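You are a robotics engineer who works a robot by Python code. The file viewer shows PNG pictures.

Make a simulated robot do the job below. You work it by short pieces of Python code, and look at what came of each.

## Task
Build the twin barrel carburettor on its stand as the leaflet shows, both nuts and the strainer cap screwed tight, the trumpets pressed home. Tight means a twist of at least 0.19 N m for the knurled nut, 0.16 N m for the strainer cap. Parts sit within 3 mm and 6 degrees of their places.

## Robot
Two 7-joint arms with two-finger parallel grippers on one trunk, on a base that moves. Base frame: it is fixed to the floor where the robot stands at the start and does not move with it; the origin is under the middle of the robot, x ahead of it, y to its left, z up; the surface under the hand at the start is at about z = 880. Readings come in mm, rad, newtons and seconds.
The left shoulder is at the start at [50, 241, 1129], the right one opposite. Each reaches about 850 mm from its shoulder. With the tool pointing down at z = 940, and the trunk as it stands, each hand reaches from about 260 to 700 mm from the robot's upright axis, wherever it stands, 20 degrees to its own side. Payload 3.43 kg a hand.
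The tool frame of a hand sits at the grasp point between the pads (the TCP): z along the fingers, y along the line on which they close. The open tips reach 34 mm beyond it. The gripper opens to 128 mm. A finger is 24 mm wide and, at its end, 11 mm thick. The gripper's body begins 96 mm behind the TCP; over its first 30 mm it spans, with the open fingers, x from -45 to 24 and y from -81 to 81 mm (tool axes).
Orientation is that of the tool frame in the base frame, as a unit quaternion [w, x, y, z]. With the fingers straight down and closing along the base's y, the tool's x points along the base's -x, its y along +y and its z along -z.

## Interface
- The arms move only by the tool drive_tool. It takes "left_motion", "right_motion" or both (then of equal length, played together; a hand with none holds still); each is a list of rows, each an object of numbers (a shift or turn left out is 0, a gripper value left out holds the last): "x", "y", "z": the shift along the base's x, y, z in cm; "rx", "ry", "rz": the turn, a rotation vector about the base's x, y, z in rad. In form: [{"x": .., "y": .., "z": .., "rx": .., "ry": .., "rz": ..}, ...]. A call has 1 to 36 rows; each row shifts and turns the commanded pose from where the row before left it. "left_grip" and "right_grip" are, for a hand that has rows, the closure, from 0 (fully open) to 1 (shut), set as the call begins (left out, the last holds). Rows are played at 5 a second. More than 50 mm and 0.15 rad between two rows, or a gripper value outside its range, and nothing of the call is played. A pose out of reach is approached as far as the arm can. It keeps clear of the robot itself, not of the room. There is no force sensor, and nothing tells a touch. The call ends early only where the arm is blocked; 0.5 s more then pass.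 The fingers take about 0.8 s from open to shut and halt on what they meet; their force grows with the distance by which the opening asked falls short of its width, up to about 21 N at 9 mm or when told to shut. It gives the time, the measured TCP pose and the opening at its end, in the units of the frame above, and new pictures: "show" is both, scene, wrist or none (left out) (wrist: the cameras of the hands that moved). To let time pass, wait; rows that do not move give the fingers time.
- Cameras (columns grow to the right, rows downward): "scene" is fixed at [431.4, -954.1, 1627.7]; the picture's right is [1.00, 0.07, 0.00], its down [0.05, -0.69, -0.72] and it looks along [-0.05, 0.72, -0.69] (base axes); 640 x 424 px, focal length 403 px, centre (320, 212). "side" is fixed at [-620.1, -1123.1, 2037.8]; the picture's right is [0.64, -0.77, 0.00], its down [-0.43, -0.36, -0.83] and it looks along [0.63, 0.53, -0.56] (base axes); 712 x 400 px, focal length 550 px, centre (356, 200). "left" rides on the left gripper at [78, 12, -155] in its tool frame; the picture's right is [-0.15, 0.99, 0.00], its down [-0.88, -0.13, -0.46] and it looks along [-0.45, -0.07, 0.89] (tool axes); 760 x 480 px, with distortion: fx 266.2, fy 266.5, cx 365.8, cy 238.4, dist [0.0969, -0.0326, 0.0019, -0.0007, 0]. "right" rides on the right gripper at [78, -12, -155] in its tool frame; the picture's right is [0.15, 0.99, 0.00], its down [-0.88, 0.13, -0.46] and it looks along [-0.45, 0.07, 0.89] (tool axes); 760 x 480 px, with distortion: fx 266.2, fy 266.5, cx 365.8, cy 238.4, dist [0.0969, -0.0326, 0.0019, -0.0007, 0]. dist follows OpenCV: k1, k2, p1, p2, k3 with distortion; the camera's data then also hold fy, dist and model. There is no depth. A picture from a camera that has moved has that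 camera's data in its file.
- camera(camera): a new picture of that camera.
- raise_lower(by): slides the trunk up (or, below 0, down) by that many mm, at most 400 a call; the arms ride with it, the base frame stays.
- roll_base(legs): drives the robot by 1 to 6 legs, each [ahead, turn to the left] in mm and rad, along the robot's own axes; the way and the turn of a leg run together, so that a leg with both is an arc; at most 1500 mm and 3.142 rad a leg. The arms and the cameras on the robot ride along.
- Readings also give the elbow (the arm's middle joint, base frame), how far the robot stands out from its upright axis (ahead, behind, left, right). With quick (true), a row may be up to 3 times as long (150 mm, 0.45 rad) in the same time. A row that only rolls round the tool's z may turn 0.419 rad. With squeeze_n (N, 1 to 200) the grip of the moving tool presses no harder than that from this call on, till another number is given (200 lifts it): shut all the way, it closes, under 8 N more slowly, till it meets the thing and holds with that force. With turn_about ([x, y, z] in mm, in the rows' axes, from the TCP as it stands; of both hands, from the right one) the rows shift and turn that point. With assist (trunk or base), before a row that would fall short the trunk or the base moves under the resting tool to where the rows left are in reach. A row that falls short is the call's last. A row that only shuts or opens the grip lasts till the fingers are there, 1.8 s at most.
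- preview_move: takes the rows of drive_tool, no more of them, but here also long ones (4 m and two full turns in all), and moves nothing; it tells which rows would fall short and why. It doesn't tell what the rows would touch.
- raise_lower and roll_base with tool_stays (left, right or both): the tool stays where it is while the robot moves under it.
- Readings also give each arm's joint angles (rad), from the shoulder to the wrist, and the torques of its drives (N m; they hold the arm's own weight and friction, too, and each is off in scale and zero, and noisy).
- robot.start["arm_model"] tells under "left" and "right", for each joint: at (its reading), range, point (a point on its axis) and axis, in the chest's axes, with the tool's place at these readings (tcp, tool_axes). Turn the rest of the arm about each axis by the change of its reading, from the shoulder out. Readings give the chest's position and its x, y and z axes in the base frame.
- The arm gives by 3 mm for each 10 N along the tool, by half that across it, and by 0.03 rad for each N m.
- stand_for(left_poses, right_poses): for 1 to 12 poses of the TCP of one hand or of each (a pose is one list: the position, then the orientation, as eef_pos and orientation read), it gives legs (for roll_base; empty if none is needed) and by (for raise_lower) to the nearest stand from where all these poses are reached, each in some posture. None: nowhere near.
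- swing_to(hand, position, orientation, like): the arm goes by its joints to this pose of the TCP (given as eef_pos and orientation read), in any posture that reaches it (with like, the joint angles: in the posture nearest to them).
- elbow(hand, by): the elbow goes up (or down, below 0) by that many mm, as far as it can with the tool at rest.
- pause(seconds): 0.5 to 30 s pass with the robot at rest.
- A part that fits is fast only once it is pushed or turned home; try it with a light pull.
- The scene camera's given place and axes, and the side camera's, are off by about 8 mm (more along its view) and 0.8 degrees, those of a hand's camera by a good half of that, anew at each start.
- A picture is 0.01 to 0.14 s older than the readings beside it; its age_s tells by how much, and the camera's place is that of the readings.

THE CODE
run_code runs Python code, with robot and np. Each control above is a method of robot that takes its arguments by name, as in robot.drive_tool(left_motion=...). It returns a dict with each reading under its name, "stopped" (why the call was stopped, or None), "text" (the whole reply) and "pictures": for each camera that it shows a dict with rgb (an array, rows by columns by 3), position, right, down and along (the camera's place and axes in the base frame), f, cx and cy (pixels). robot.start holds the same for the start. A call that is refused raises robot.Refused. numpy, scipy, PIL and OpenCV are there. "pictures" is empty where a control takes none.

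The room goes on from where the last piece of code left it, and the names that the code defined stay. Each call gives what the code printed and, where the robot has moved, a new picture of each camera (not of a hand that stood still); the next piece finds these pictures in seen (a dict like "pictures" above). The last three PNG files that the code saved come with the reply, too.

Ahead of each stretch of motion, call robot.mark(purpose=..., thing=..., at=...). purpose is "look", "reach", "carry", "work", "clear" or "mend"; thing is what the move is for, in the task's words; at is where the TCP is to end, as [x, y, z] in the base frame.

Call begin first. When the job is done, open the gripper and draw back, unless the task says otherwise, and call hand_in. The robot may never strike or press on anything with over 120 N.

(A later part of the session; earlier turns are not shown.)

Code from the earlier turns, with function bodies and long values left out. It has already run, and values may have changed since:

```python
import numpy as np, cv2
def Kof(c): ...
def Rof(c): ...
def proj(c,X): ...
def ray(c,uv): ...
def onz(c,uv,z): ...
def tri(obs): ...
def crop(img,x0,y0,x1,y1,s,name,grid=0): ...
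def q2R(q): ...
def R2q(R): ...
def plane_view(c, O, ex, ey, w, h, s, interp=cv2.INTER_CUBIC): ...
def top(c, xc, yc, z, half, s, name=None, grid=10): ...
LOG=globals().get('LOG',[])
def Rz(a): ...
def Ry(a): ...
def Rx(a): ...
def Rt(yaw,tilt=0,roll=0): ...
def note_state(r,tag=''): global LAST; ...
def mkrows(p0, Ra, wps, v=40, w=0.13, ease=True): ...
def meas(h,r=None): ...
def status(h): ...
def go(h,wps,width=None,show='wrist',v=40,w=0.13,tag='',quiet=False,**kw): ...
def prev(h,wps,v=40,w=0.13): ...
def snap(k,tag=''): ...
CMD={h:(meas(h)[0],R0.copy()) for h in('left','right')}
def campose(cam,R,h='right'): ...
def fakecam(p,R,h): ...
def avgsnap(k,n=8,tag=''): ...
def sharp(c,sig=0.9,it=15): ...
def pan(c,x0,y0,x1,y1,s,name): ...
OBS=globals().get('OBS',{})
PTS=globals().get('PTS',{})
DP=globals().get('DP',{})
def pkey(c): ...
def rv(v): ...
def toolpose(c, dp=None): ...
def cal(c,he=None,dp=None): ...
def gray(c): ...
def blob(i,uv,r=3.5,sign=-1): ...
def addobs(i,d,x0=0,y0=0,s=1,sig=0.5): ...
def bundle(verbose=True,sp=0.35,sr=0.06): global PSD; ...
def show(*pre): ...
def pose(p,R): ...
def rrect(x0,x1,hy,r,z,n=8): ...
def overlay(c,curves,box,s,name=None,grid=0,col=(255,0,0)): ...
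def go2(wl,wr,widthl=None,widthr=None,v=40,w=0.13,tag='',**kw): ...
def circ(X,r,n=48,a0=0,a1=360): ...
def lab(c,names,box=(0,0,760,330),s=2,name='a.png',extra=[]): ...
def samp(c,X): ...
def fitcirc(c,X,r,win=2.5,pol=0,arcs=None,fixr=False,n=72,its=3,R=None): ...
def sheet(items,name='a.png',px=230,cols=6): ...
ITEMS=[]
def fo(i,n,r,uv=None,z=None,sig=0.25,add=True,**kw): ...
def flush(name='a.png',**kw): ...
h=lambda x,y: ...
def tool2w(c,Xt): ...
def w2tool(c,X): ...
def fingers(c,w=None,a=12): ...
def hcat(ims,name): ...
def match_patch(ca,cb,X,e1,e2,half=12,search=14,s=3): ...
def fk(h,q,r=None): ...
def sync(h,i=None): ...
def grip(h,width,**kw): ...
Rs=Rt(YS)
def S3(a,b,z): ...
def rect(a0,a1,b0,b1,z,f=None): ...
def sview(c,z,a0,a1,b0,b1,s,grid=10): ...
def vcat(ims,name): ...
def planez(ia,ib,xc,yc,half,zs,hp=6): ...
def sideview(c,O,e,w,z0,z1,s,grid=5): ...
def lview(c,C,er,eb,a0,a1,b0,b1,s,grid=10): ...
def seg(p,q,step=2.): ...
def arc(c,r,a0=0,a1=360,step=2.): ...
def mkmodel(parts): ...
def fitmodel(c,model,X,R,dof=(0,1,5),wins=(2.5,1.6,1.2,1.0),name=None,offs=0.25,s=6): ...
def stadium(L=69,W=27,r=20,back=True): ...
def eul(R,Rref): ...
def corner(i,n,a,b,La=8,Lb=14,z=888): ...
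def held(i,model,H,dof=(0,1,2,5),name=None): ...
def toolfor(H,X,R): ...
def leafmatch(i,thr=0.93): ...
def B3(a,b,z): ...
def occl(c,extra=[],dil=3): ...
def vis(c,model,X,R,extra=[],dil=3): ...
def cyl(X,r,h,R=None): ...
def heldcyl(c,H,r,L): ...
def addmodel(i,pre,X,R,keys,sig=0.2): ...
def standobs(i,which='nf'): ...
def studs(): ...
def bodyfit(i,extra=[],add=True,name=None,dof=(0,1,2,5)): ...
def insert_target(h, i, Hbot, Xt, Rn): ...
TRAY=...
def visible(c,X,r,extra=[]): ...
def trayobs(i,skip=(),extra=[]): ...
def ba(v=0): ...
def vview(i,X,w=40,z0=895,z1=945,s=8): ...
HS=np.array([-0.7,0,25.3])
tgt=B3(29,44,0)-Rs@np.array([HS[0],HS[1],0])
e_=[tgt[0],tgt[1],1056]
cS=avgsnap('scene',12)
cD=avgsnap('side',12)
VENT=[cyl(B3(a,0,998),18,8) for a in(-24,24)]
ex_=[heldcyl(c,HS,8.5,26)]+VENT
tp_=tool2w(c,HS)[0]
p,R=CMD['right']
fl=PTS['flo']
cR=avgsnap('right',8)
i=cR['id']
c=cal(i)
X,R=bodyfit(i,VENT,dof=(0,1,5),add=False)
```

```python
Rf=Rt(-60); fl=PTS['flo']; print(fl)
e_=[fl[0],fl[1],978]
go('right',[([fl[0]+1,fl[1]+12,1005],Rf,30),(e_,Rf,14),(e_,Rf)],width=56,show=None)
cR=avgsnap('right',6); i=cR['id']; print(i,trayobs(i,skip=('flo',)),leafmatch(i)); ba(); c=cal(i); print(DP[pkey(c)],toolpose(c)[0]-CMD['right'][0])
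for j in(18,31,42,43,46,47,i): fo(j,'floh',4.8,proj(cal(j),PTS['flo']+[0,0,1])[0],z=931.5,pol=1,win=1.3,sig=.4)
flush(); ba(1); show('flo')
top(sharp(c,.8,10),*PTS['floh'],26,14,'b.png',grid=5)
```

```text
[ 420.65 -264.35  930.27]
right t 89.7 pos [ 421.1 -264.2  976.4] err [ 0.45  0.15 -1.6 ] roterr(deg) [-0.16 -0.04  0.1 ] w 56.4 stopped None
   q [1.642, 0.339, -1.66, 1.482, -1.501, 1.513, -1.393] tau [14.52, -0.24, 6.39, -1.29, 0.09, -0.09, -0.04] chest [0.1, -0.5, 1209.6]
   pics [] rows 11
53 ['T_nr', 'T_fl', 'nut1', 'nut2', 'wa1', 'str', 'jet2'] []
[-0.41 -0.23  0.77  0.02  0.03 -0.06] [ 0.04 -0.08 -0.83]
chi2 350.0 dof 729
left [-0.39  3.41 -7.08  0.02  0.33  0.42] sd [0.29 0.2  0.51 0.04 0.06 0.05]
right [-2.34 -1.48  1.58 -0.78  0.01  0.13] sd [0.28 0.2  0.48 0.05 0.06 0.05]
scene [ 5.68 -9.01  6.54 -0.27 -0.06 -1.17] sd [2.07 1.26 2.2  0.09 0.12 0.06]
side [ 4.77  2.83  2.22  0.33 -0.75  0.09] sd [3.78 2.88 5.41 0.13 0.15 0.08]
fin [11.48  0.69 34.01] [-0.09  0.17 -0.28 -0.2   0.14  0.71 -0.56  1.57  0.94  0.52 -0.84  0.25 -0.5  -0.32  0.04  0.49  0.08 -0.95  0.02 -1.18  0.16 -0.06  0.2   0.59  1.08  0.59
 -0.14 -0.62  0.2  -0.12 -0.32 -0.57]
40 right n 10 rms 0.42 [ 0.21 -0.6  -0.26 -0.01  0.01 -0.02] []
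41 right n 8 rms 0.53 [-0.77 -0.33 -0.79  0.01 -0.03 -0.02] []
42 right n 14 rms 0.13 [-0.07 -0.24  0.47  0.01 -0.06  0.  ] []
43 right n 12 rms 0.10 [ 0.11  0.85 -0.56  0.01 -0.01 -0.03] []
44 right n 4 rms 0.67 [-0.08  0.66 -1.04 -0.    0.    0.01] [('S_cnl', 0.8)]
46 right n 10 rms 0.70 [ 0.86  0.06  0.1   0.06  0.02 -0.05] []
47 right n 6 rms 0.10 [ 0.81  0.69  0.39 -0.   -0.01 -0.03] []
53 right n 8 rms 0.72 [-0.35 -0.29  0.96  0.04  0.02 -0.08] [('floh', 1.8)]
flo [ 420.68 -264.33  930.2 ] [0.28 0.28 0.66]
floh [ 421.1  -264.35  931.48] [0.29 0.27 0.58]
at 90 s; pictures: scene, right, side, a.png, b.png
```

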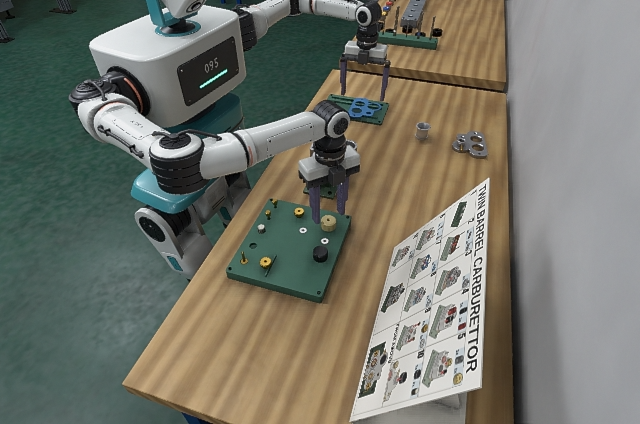

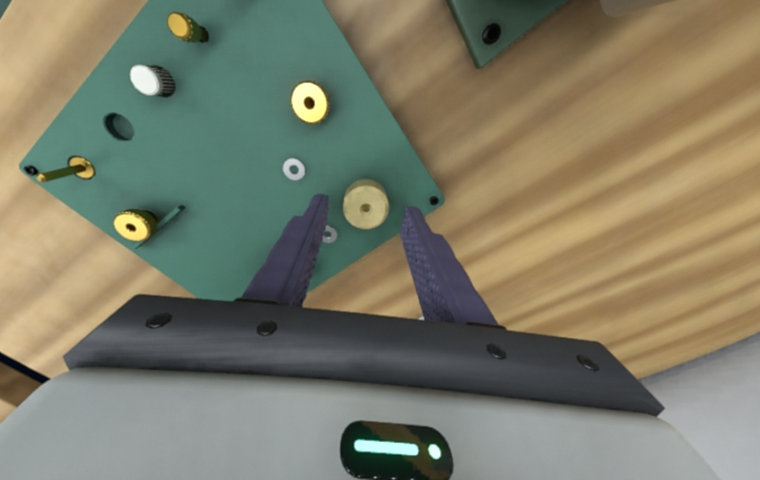

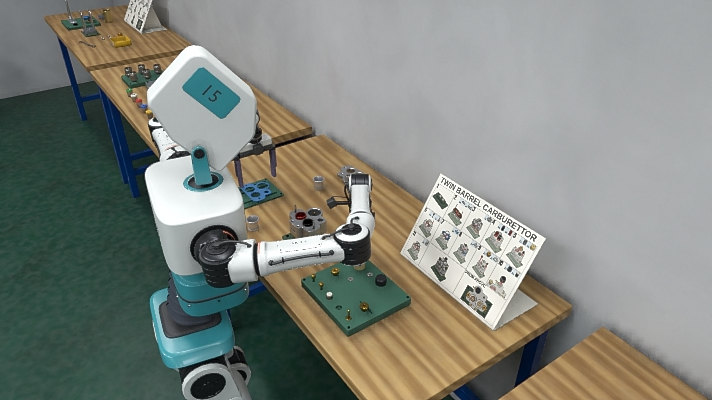

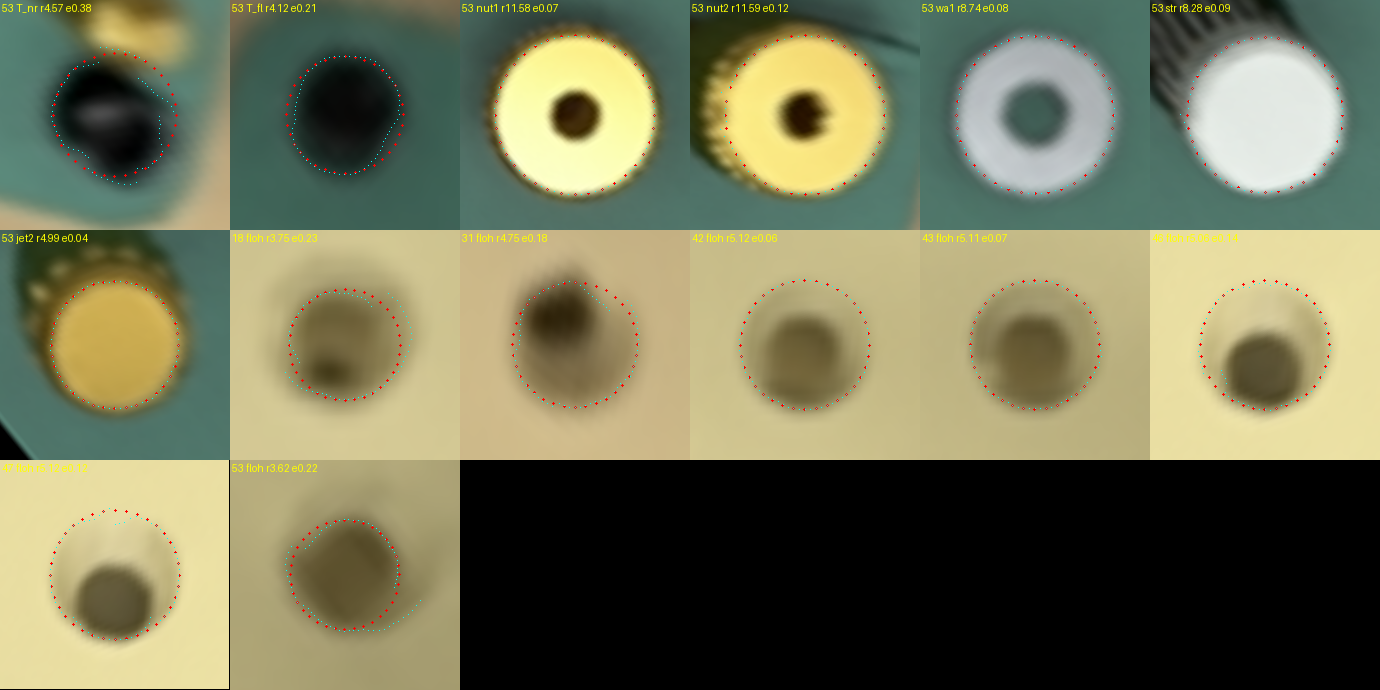

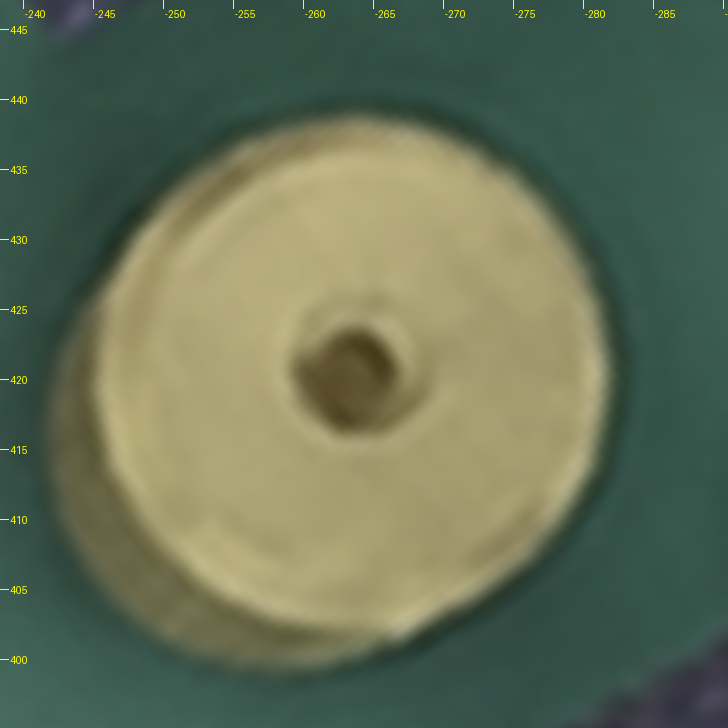

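```python
for k in[(18,'floh'),(53,'floh'),(31,'floh'),(53,'T_nr')]: OBS.pop(k)
ba(); fl=PTS['floh']; print(fl,toolpose(LOG[53])[0])
p,R=CMD['right']
go('right',[([420.9,-264.3,963],None,8),([420.9,-264.3,954],None,5)],show=None)
grip('right',0,squeeze_n=12)
cR=avgsnap('right',6); i=cR['id']; print(i,trayobs(i,skip=('flo','T_nr'))); ba(); c=cal(i); print(DP[pkey(c)],toolpose(c)[0]); ITEMS.clear()
X=fitcirc(c,[420.9,-264.3,929.5],18.4,pol=-1,arcs=[(-110,-10),(70,170)])[0]; HF=w2tool(c,X)[0]; print(X,HF,w2tool(c,[420.9,-264.3,929.5]))
HF[1]=0
p,R=CMD['right']
tgt=B3(-19.5,51,0)-Rf@np.array([HF[0],HF[1],0]); print(tgt)
robot.mark(purpose='carry',thing='float',at=[tgt[0],tgt[1],1028])
e_=[tgt[0],tgt[1],1047]
go('right',[(p+[0,0,20],None,12),(p+[10,25,80],Rf,35),([455,-130,1072],Rf,45),([tgt[0],tgt[1]-5,1068],Rf,32),(e_,Rf,11),(e_,Rf)],show=None)
cR=avgsnap('right',6); i=cR['id']; print(i); c=cal(i)
X,R=bodyfit(i,[heldcyl(c,HF,18.5,24)]+VENT,dof=(0,1,5),add=False,name='a.png')
tp_=tool2w(c,HF)[0]; print(tp_,tool2w(c,HF+[0,0,24]),X+R@[-19.5,51,0])
overlay(sharp(c,.8,8),[circ(tp_,18.4),circ(tp_-[0,0,22],18.4),circ(X+R@[-19.5,51,0],22.8)],(325,165,410,250),10,'c.png')
```

```text
[ 421.31 -264.4   931.45] [ 420.66 -264.38  977.21]
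right t 90.8 pos [ 420.4 -263.6  953.8] err [-0.5  0.7 -0.2] roterr(deg) [-0.21 -0.14  0.1 ] w 56.4 stopped None
   q [1.604, 0.335, -1.682, 1.478, -1.536, 1.475, -1.391] tau [14.62, -0.13, 6.41, -1.07, 0.12, -0.12, -0.06] chest [0.1, -0.4, 1209.6]
   pics [] rows 4
right t 92.6 pos [ 421.8 -263.5  953.6] err [ 0.9  0.8 -0.4] roterr(deg) [-0.21 -0.14  0.1 ] w 35.5 stopped None
   q [1.604, 0.335, -1.681, 1.478, -1.534, 1.477, -1.391] tau [14.76, 0.3, 6.53, -1.0, 0.11, -0.06, -0.02] chest [0.1, -0.3, 1209.6]
54 ['T_fl', 'nut1', 'nut2', 'wa1', 'str']
[-0.61 -0.45  0.26 -0.01  0.01 -0.01] [ 421.19 -263.95  953.86]
[ 421.04 -263.79  929.5 ] [ 0.31 -0.08 24.36] [[-0.06 -0.45 24.36]]
[463.37 -31.89   0.  ]
right t 95.1 pos [ 463.1  -51.4 1068.9] err [ -0.27 -19.51  21.9 ] roterr(deg) [-0.21 -0.14  0.1 ] w 35.5 stopped None
   q [1.799, -0.3, -1.557, 0.96, -1.365, 1.653, -1.26] tau [13.03, 2.6, 5.46, -1.47, 0.17, -0.15, -0.04] chest [0.0, -0.8, 1209.2]
   pics [] rows 13
55
   fit med 0.15 px, ok 241/241, off [-0.17 -0.07]
   body [409.83 -37.11 991.  ] yaw 0.3655095433159017
[ 463.34  -51.04 1044.54] [[ 463.73  -50.94 1020.54]] [464.08 -30.89 991.  ]
at 95 s; pictures: scene, right, side, a.png, c.png
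```

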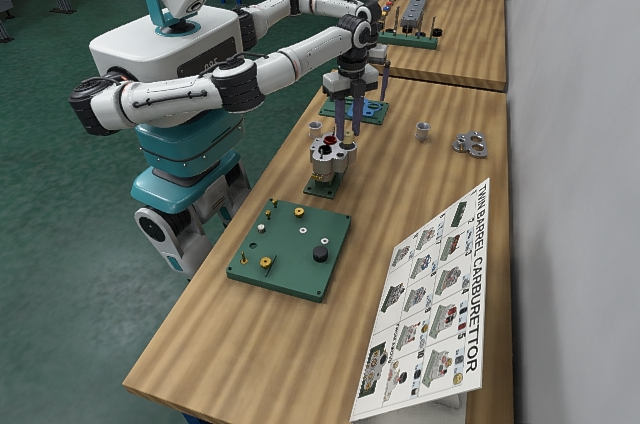

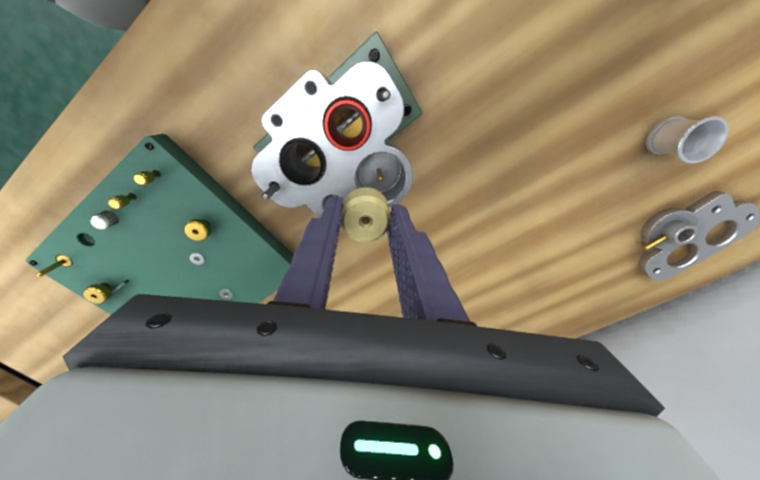

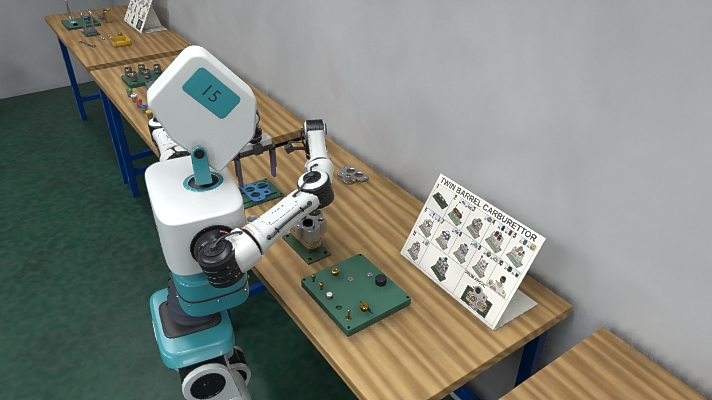

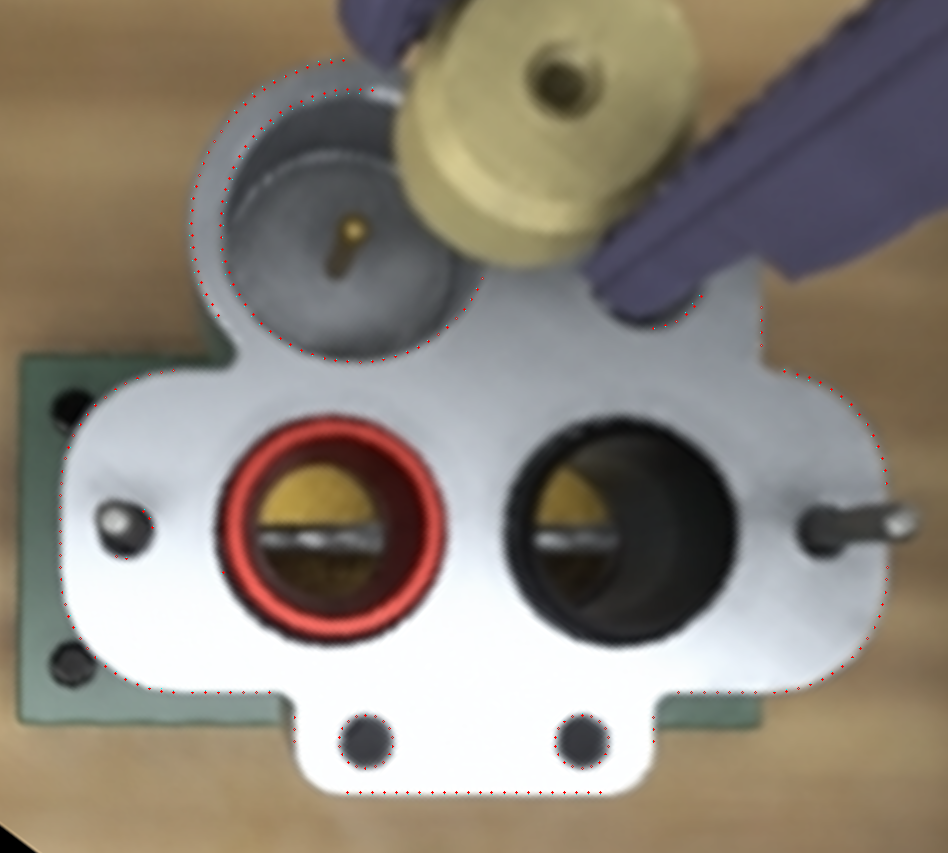

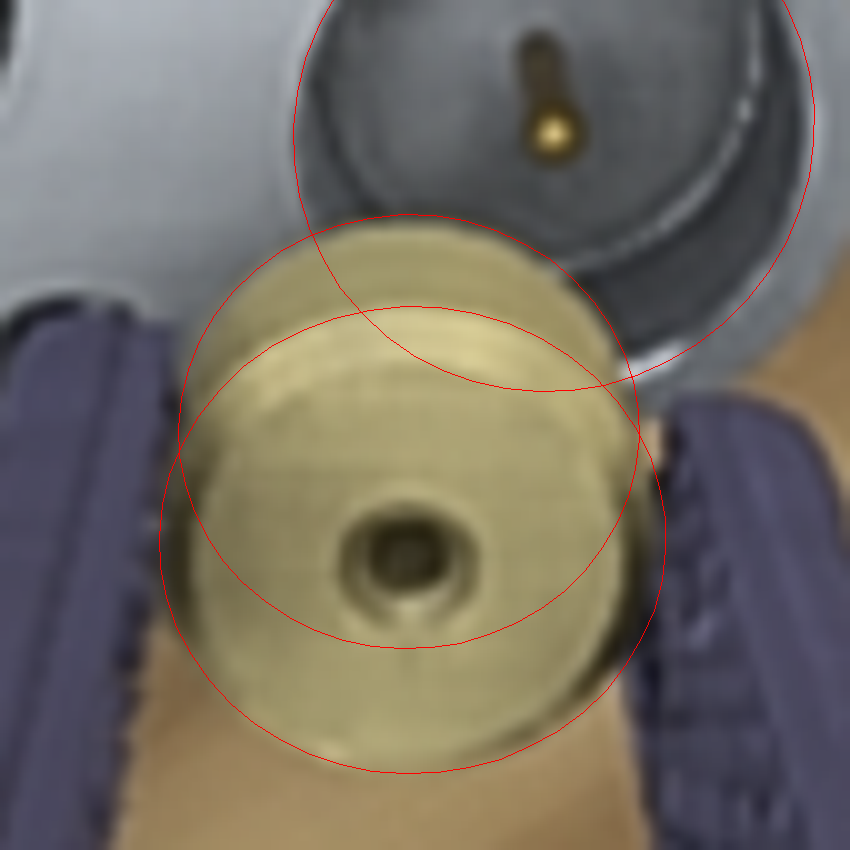

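```python
r=robot.drive_tool.__doc__
print(LAST['text'][:300])
sync('right')
rows,_,_=mkrows(*CMD['right'],[([463.6,-31.5,1060],Rf),([463.6,-31.5,1028],Rf)],20,.13)
print(robot.preview_move(right_motion=rows)['text'])
print(robot.stand_for(right_poses=[pose([463.6,-31.5,1060],Rf),pose([463.6,-31.5,1028],Rf)])['text'])
print(LAST['right_elbow'])
```

```text
taken
right hand would fall short: row 1, 2 (row 1: the arm would meet the robot's body; short by 11.0 mm and 0.0 rad; no clear posture reaches the last pose from here; it does with the base 100.0 mm ahead and 0.0 to the left; it does with the tool turned by [0.244, -0.07, 0.0] rad about the base axes; with assist the robot looks for a place from which the rows are in reach)
legs: [[0.0, -1.571], [-150.0, 0.0], [0.0, 1.571]]
by: 0.0
[244.5, -257.8, 1275.1]
at 95 s; pictures: scene, side
```

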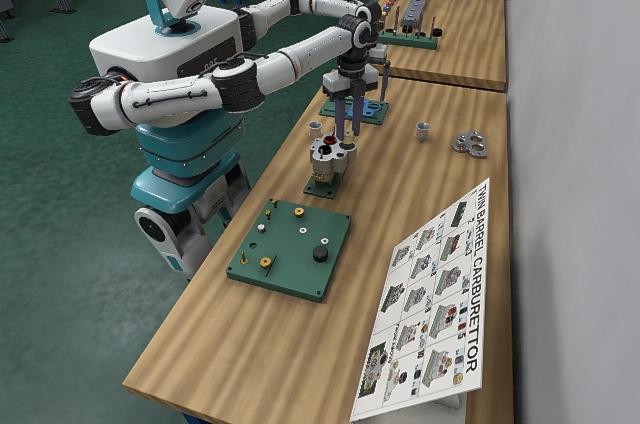

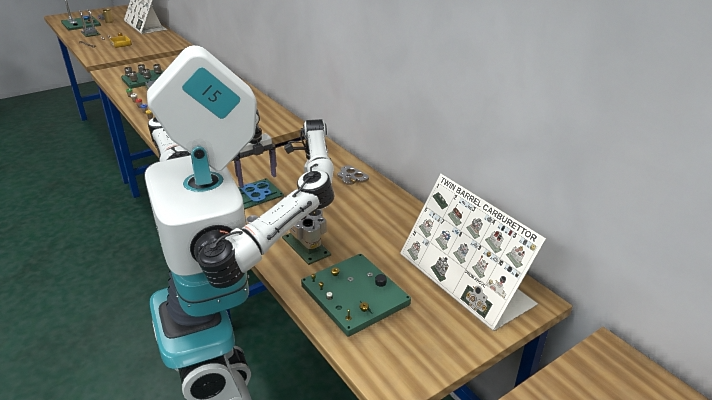

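```python
robot.mark(purpose='carry',thing='float',at=[463.6,-31.5,1028])
r=robot.roll_base(legs=[[0,0.2]],tool_stays='both'); note_state(r); print(r['text'])
sync('right'); sync('left')
def go(h,wps,width=None,show=None,v=40,w=0.13,tag='',quiet=False,check=True,**kw):
    rows,p,R=mkrows(*CMD[h],wps,v,w)
    if check and len(rows)>4:
        t=robot.preview_move(**{h+'_motion':rows})['text']
        if 'every row is in reach' not in t: print(t); raise RuntimeError('preview')
    a={h+'_motion':rows}
    if width is not None: a[h+'_grip']=float(np.clip(1-width/128,0,1))
    if show: a['show']=show
    r=robot.drive_tool(**a,**kw)
    CMD[h]=(p,R); ids=note_state(r,tag)
    if not quiet: status(h)
    if r['stopped'] or 'short' in r['text']:
        print(r['text']); CMD[h]=meas(h); raise RuntimeError('stopped')
    return r
e_=[463.7,-31.6,1047]
go('right',[([463.6,-33,1062],Rf,12),(e_,Rf,8),(e_,Rf)])
cR=avgsnap('right',6); i=cR['id']; print(i); c=cal(i)
X,R=bodyfit(i,[heldcyl(c,HF,18.5,24)]+VENT,dof=(0,1,5),add=False,name='a.png')
tp_=tool2w(c,HF)[0]; print(tp_,tool2w(c,HF+[0,0,24]),X+R@[-19.5,51,0])
overlay(sharp(c,.8,8),[circ(tp_,18.4),circ(tp_-[0,0,22],18.4),circ(X+R@[-19.5,51,0],22.8)],(325,165,410,250),10,'c.png')
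```

```text
t: 97.7
left_eef_pos: [515.7, 321.7, 985.7]
left_orientation: [0.001, 0.792, 0.61, -0.001]
left_grip_width: 125.7
left_joint angles: [1.709, 1.321, -1.698, 1.742, 1.606, -1.569, -1.176]
left_joint torques: [10.65, -2.13, 6.77, -0.94, -0.16, 0.06, -0.14]
left_elbow: [266.7, 487.8, 1223.1]
right_eef_pos: [463.7, -50.3, 1068.1]
right_orientation: [0.0, 0.5, 0.866, 0.0]
right_grip_width: 35.5
right_joint angles: [1.794, -0.003, -1.567, 1.246, -1.36, 1.646, -1.07]
right_joint torques: [14.72, 1.12, 5.78, -1.88, 0.08, -0.04, -0.02]
right_elbow: [292.9, -294.2, 1278.2]
trunk travel left (down, up): [-381.0, 20.0]
robot x, y, heading: [-4.3, -2.5, -0.232]
stands out: [526.0, 280.0, 596.0, 292.0]
chest position: [0.1, -0.3, 1209.7]
chest axes: [[0.973, -0.231, 0.0], [0.231, 0.973, -0.0001], [0.0, 0.0001, 1.0]]
right t 98.7 pos [ 464.1  -31.9 1046.9] err [ 0.4 -0.3 -0.1] roterr(deg) [-0.2   0.11  0.25] w 35.5 stopped None
   q [1.761, -0.054, -1.588, 1.22, -1.382, 1.613, -1.052] tau [14.65, 1.54, 6.36, -1.48, 0.09, -0.15, 0.02] chest [0.2, -0.3, 1209.7]
57
   fit med 0.16 px, ok 195/195, off [-0.41  0.  ]
   body [409.47 -36.75 991.  ] yaw 0.39464995493528426
[ 464.22  -31.53 1022.54] [[464.48 -31.43 998.54]] [463.71 -30.5  991.  ]
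at 99 s; pictures: scene, right, side, a.png, c.png
```

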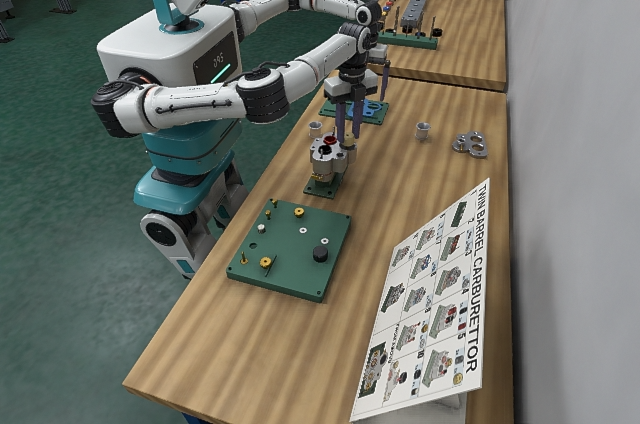

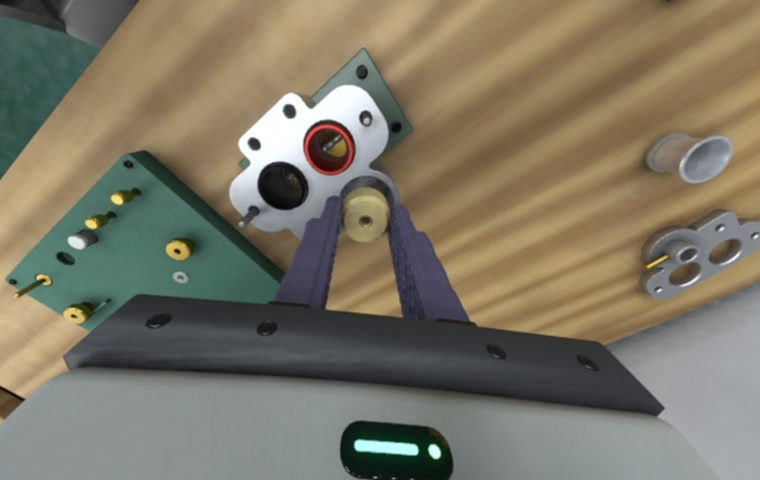

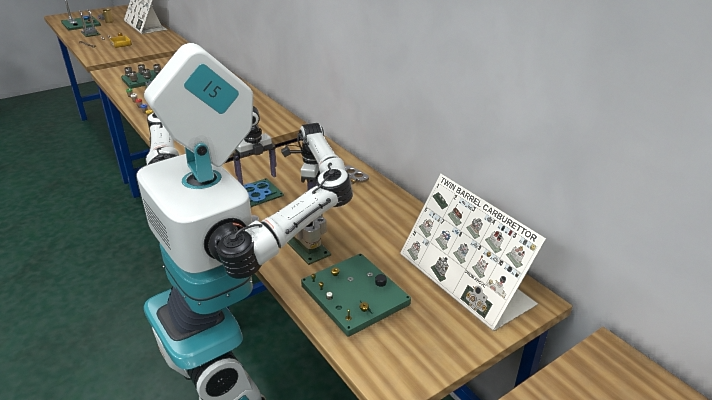

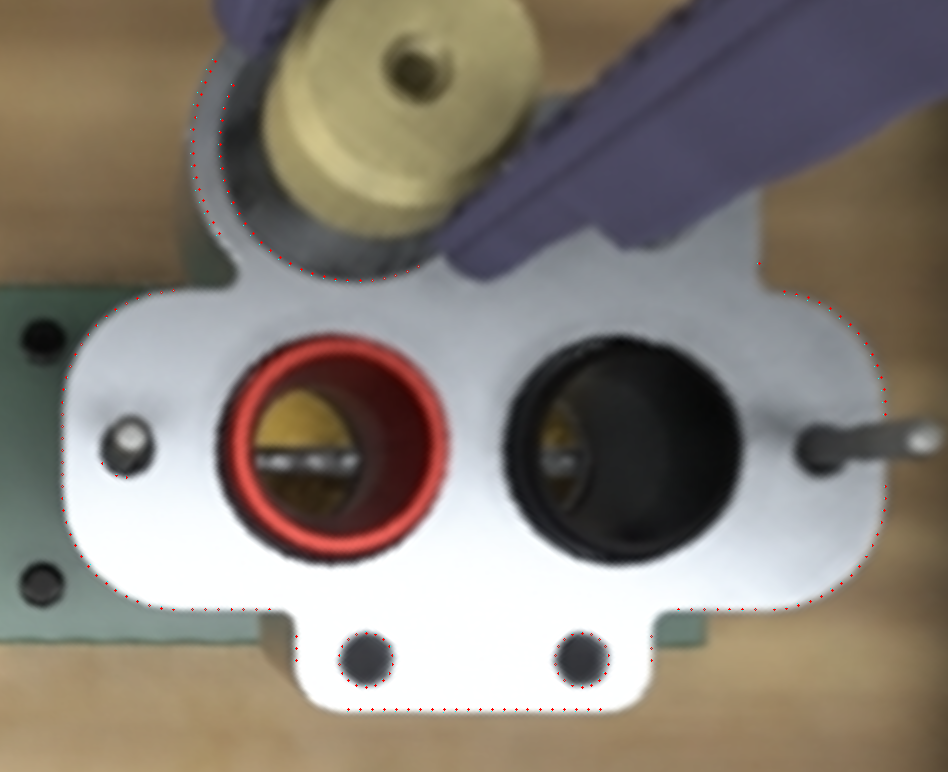

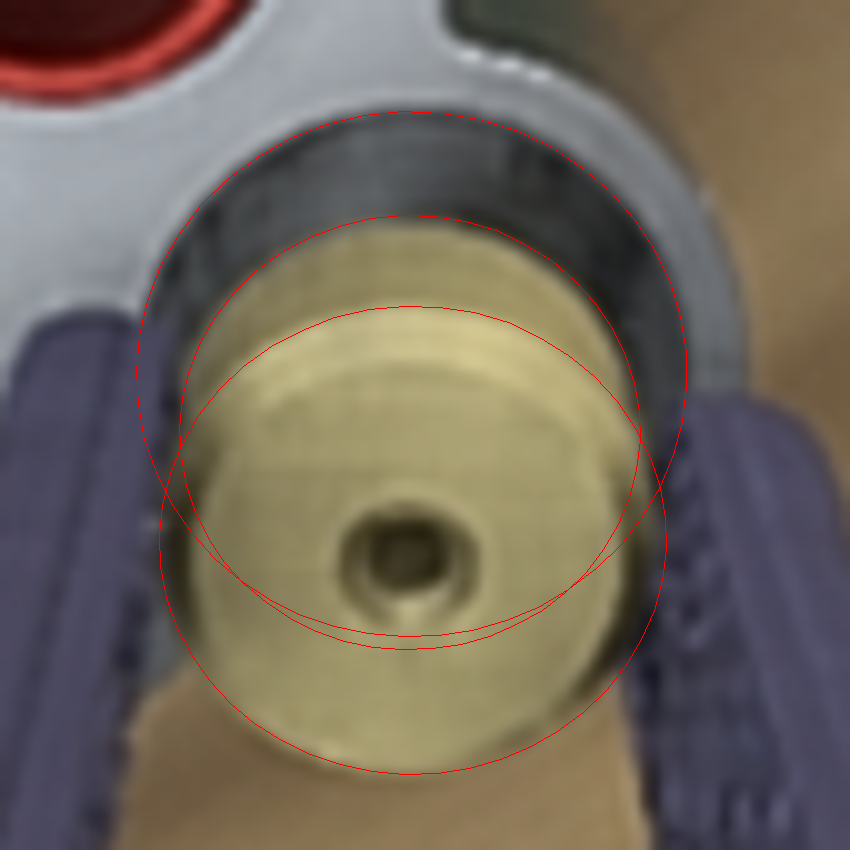

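```python
p,R=CMD['right']; p=p+[-0.6,0.8,0]
go('right',[([p[0],p[1],1042],R),([p[0],p[1],1027.5],None,4)])
if meas('right')[0][2]<1030:
    robot.mark(purpose='clear',thing='float',at=[p[0],p[1],1060])
    grip('right',44,squeeze_n=200)
cR=avgsnap('right',6); i=cR['id']; print(i); c=cal(i)
crop(sharp(c,.8,8)['rgb'],300,150,440,270,7,'a.png')
```

```text
right t 100.0 pos [ 463.5  -30.6 1028.6] err [0.4 0.2 1.1] roterr(deg) [0.   0.   0.25] w 35.5 stopped None
   q [1.731, -0.052, -1.609, 1.237, -1.403, 1.583, -1.042] tau [14.12, 1.05, 6.09, -1.31, 0.08, -0.13, 0.02] chest [0.2, -0.4, 1209.7]
right t 100.8 pos [ 463.4  -30.4 1028.6] err [0.3 0.4 1.1] roterr(deg) [0.   0.   0.25] w 43.6 stopped None
   q [1.731, -0.052, -1.609, 1.237, -1.403, 1.581, -1.04] tau [14.41, 1.13, 6.13, -1.69, 0.12, -0.08, -0.03] chest [0.1, -0.3, 1209.7]
58
at 101 s; pictures: scene, right, side, a.png
```

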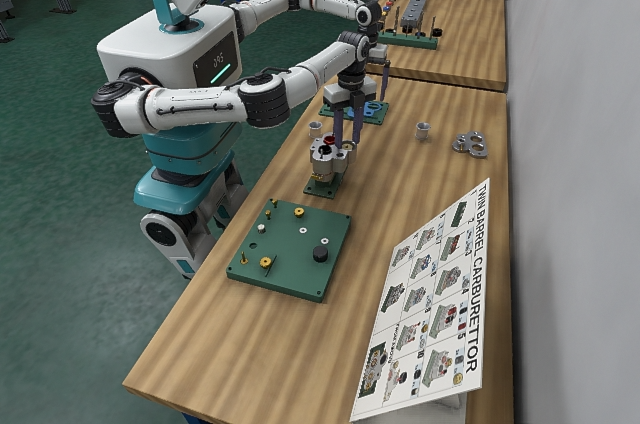

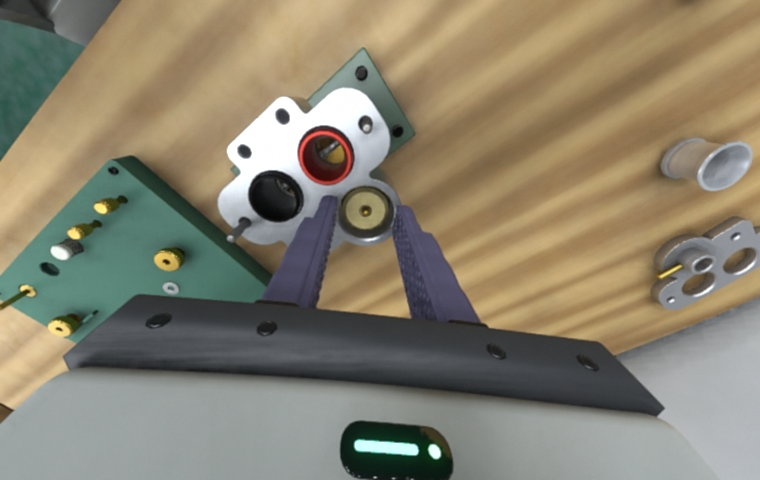

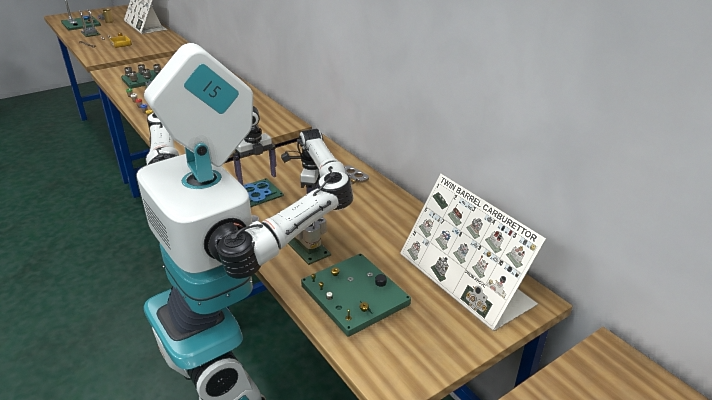

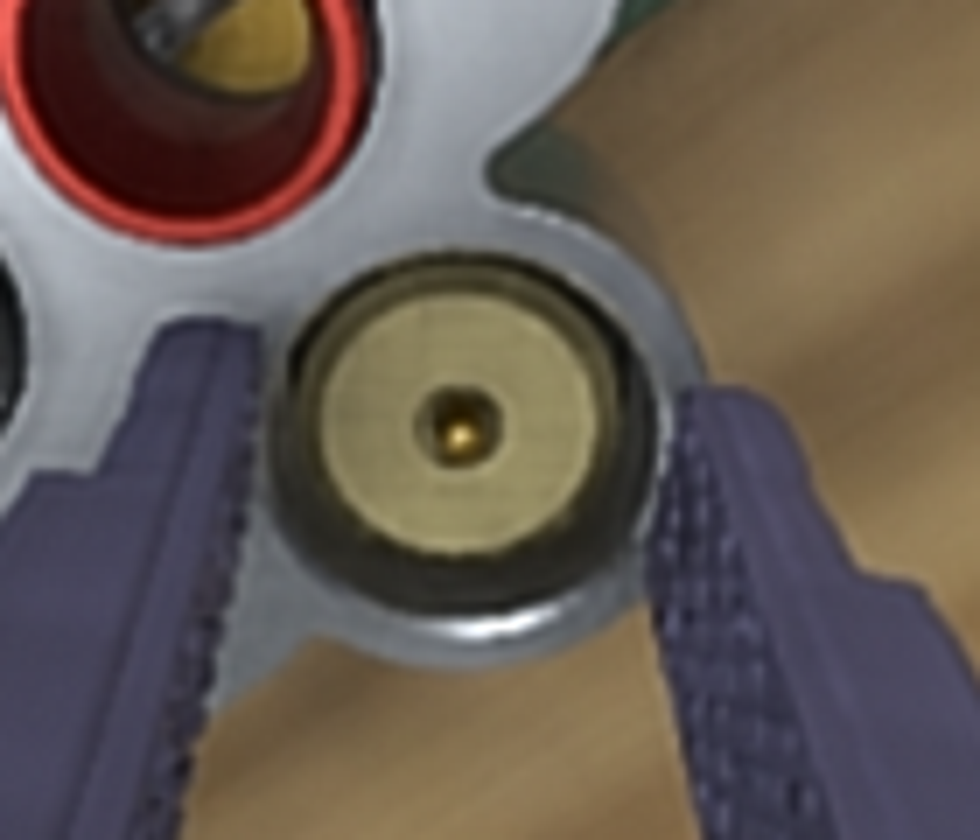

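```python
Rj=Rt(-14.75); j1=PTS['jet1']; print(j1,PTS['jet2'])
p,R=CMD['right']
robot.mark(purpose='reach',thing='jet',at=[j1[0],j1[1],955])
e_=[j1[0],j1[1],976]
go('right',[([p[0],p[1],1052],None,13),([p[0]-20,p[1]-40,1068],Rt(-52)),([360,-150,1055],Rt(-30),40),([j1[0]+3,j1[1]+2,1000],Rj,40),(e_,Rj,12),(e_,Rj)])
cR=avgsnap('right',6); i=cR['id']; TRAY.pop('flo'); print(i,trayobs(i),leafmatch(i)); ba(); c=cal(i); print(DP[pkey(c)],toolpose(c)[0]-CMD['right'][0]); flush(); show('jet')
```

```text
[ 279.7  -200.1   930.79] [ 268.31 -243.52  930.8 ]
right t 103.9 pos [ 277.9 -201.4  977.1] err [-1.8 -1.3  1.1] roterr(deg) [-0.04 -0.34  0.16] w 43.6 stopped None
   q [1.628, 0.719, -1.609, 2.29, -1.541, 1.543, -1.548] tau [9.94, 0.54, 5.11, -0.77, 0.07, -0.12, -0.02] chest [0.3, 0.4, 1208.5]
59 ['T_nr', 'T_nl', 'nut1', 'nut2', 'str', 'jet1'] []
[ 0.77  0.61  1.32 -0.01 -0.05 -0.02] [-1.03 -0.69  2.42]
jet1 [ 279.5  -200.05  930.14] [0.25 0.29 0.6 ]
jet2 [ 268.18 -243.59  930.21] [0.25 0.28 0.6 ]
at 104 s; pictures: scene, right, side, a.png
```

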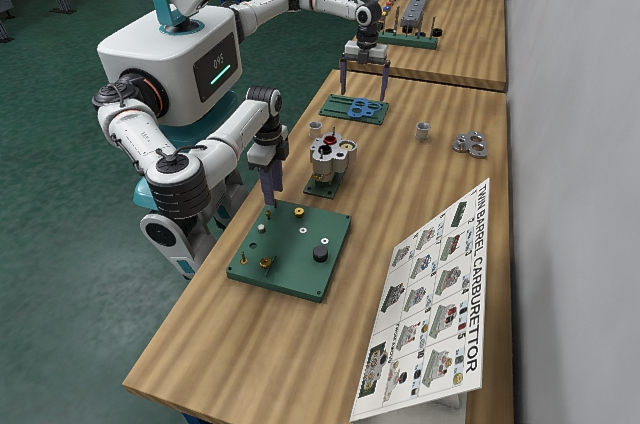

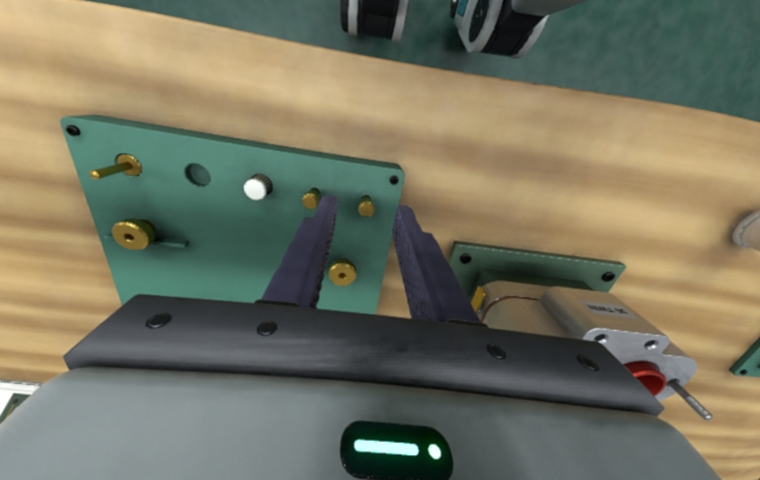

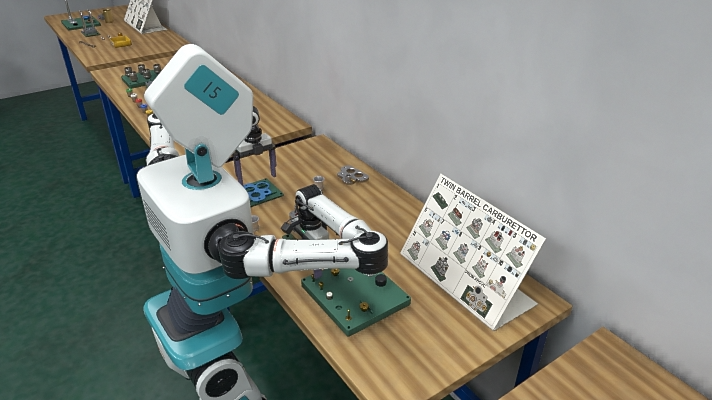

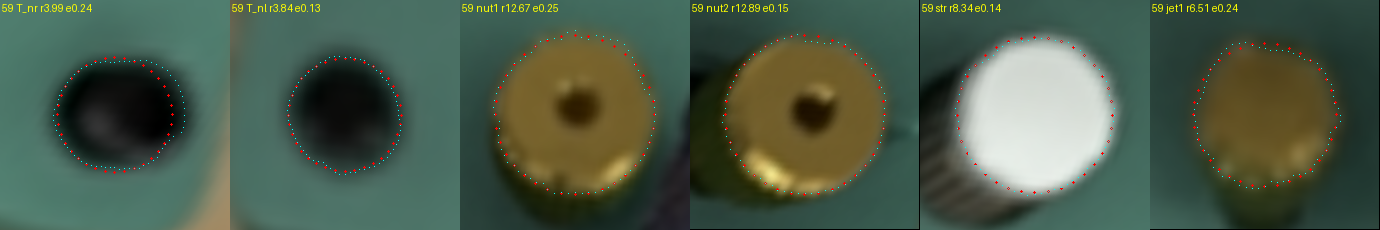

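```python
for n in('nut1','nut2','jet1'): OBS.pop((59,n))
fo(59,'S_nr',5.6,pol=1); fo(59,'S_nl',5.6,pol=1); fo(59,'nut1',3.4,pol=1,win=1.5,sig=.5); fo(59,'nut2',3.4,pol=1,win=1.5,sig=.5); flush()
ba(); c=cal(59); print(DP[pkey(c)],toolpose(c)[0]-CMD['right'][0]); show('jet','pis')
crop(sharp(c,.8,8)['rgb'],440,230,730,430,5,'b.png')
top(sharp(c,.8,8),*PTS['jet1'],15,20,'c.png',grid=5)
```

```text
[ 0.7   0.68  0.42 -0.06  0.01  0.04] [-1.1  -0.62  1.52]
jet1 [ 279.63 -200.17  930.61] [0.26 0.3  0.63]
jet2 [ 268.25 -243.61  930.62] [0.25 0.28 0.62]
pis [ 231.03 -383.58  904.28] [0.79 0.47 1.45]
pis_t [ 231.35 -383.46  934.95] [0.88 0.65 1.44]
at 104 s; pictures: a.png, b.png, c.png
```

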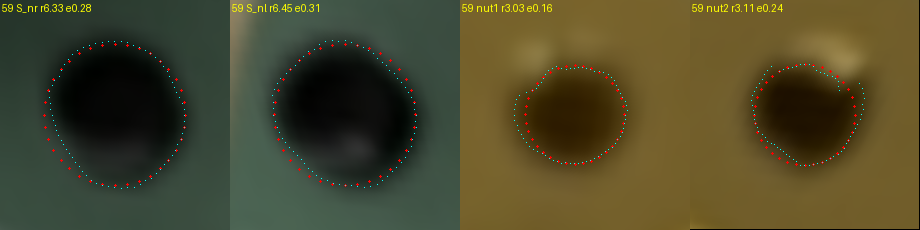

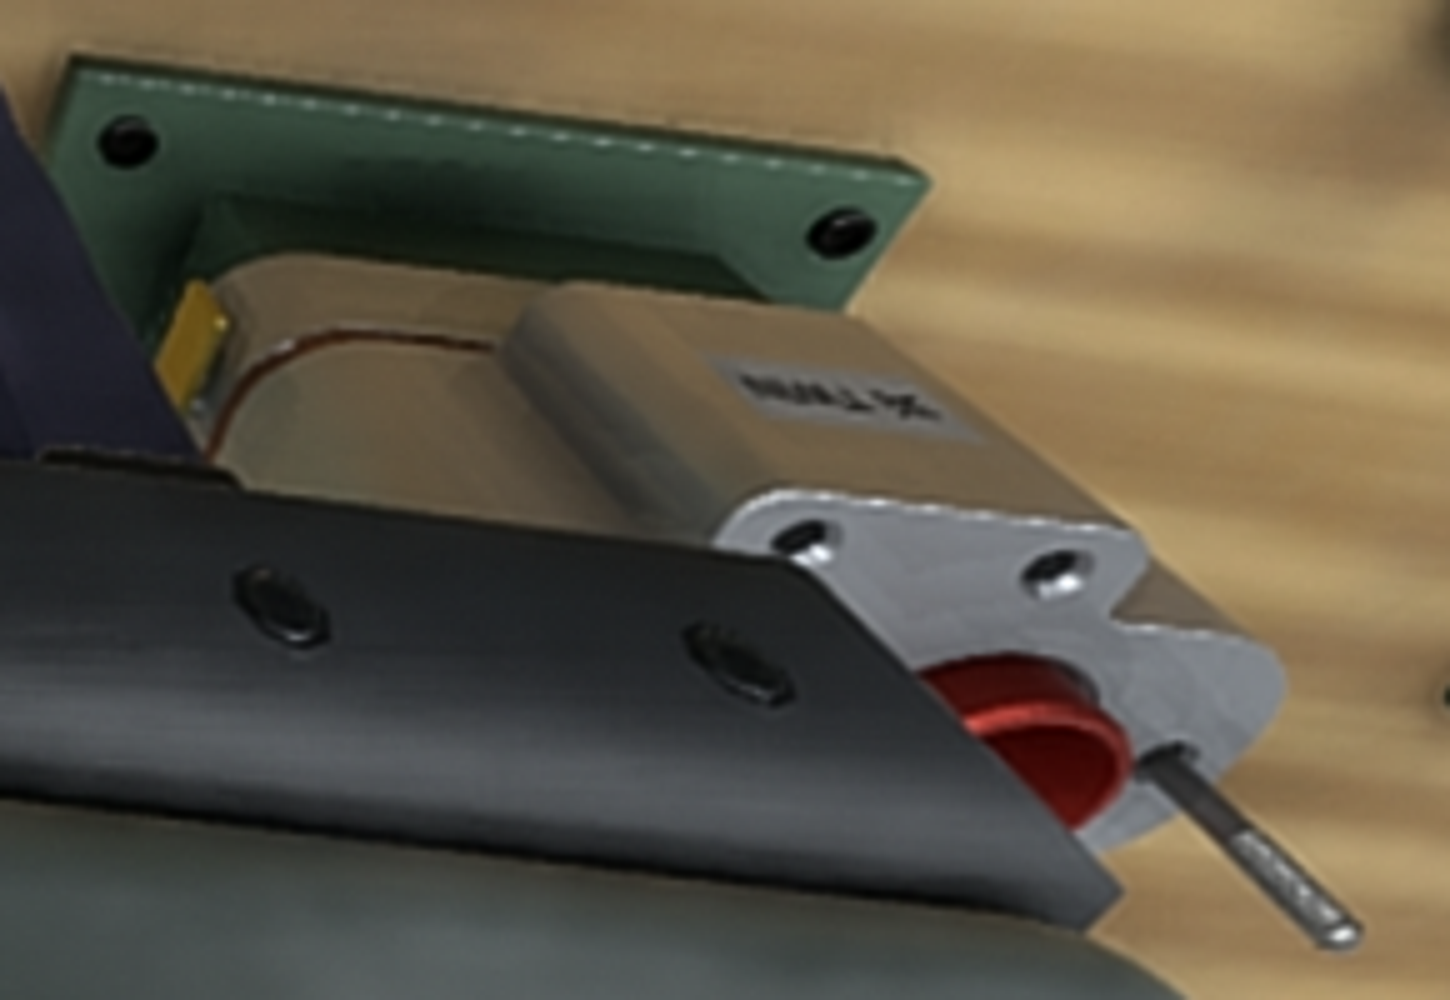

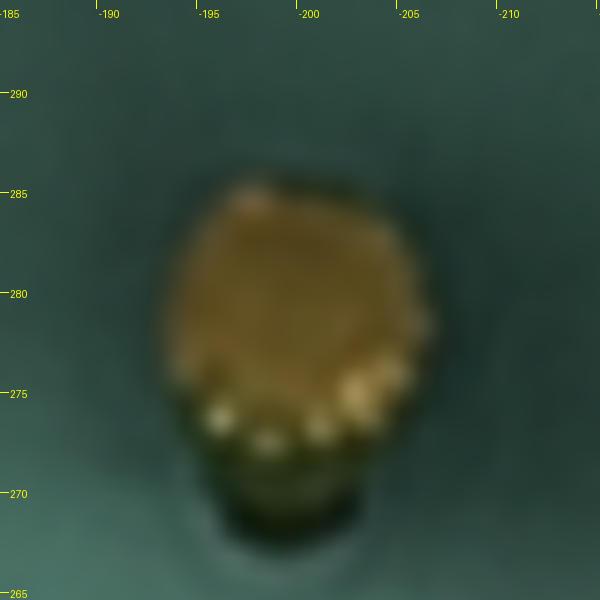

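```python
j1=PTS['jet1']; p,R=CMD['right']; CMD['right']=(p+[-0.8,-0.5,1.0],R)
go('right',[([j1[0],j1[1],964],Rj,7),([j1[0],j1[1],955.5],None,4.5)],width=26)
cR=avgsnap('right',4); i=cR['id']; got=trayobs(i,skip=('nut1','nut2','jet1','jet2')); fo(i,'S_nr',5.8,pol=1); fo(i,'S_nl',5.8,pol=1); ba(); ITEMS.clear(); print(i,got,toolpose(LOG[i])[0],w2tool(LOG[i],j1))
HJ=w2tool(LOG[i],PTS['jet1'])[0]
if abs(HJ[1])<1.3:
    grip('right',0,squeeze_n=12)
    cR=avgsnap('right',6); i=cR['id']; print(i)
    overlay(sharp(cal(i),.8,8),[circ(tool2w(cR,HJ*[1,0,1])[0],5.1)],(335,180,395,240),14,'a.png')
```

```text
right t 105.1 pos [ 280.2 -200.6  954. ] err [ 0.57 -0.43 -1.5 ] roterr(deg) [-0.04 -0.34  0.16] w 25.6 stopped None
   q [1.581, 0.716, -1.648, 2.283, -1.613, 1.513, -1.55] tau [10.25, 0.71, 5.4, -0.16, 0.05, -0.09, 0.02] chest [0.3, 0.4, 1208.5]
60 ['T_nr', 'T_nl', 'str'] [ 279.79 -200.82  954.96] [[ 0.41  0.6  24.35]]
right t 106.6 pos [ 280.2 -200.6  954.1] err [ 0.57 -0.43 -1.4 ] roterr(deg) [-0.04 -0.34  0.16] w 11.3 stopped None
   q [1.581, 0.716, -1.648, 2.285, -1.613, 1.513, -1.55] tau [10.56, 0.28, 5.42, -0.42, 0.13, -0.02, -0.01] chest [0.3, 0.4, 1208.4]
61
at 107 s; pictures: scene, right, side, a.png
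```

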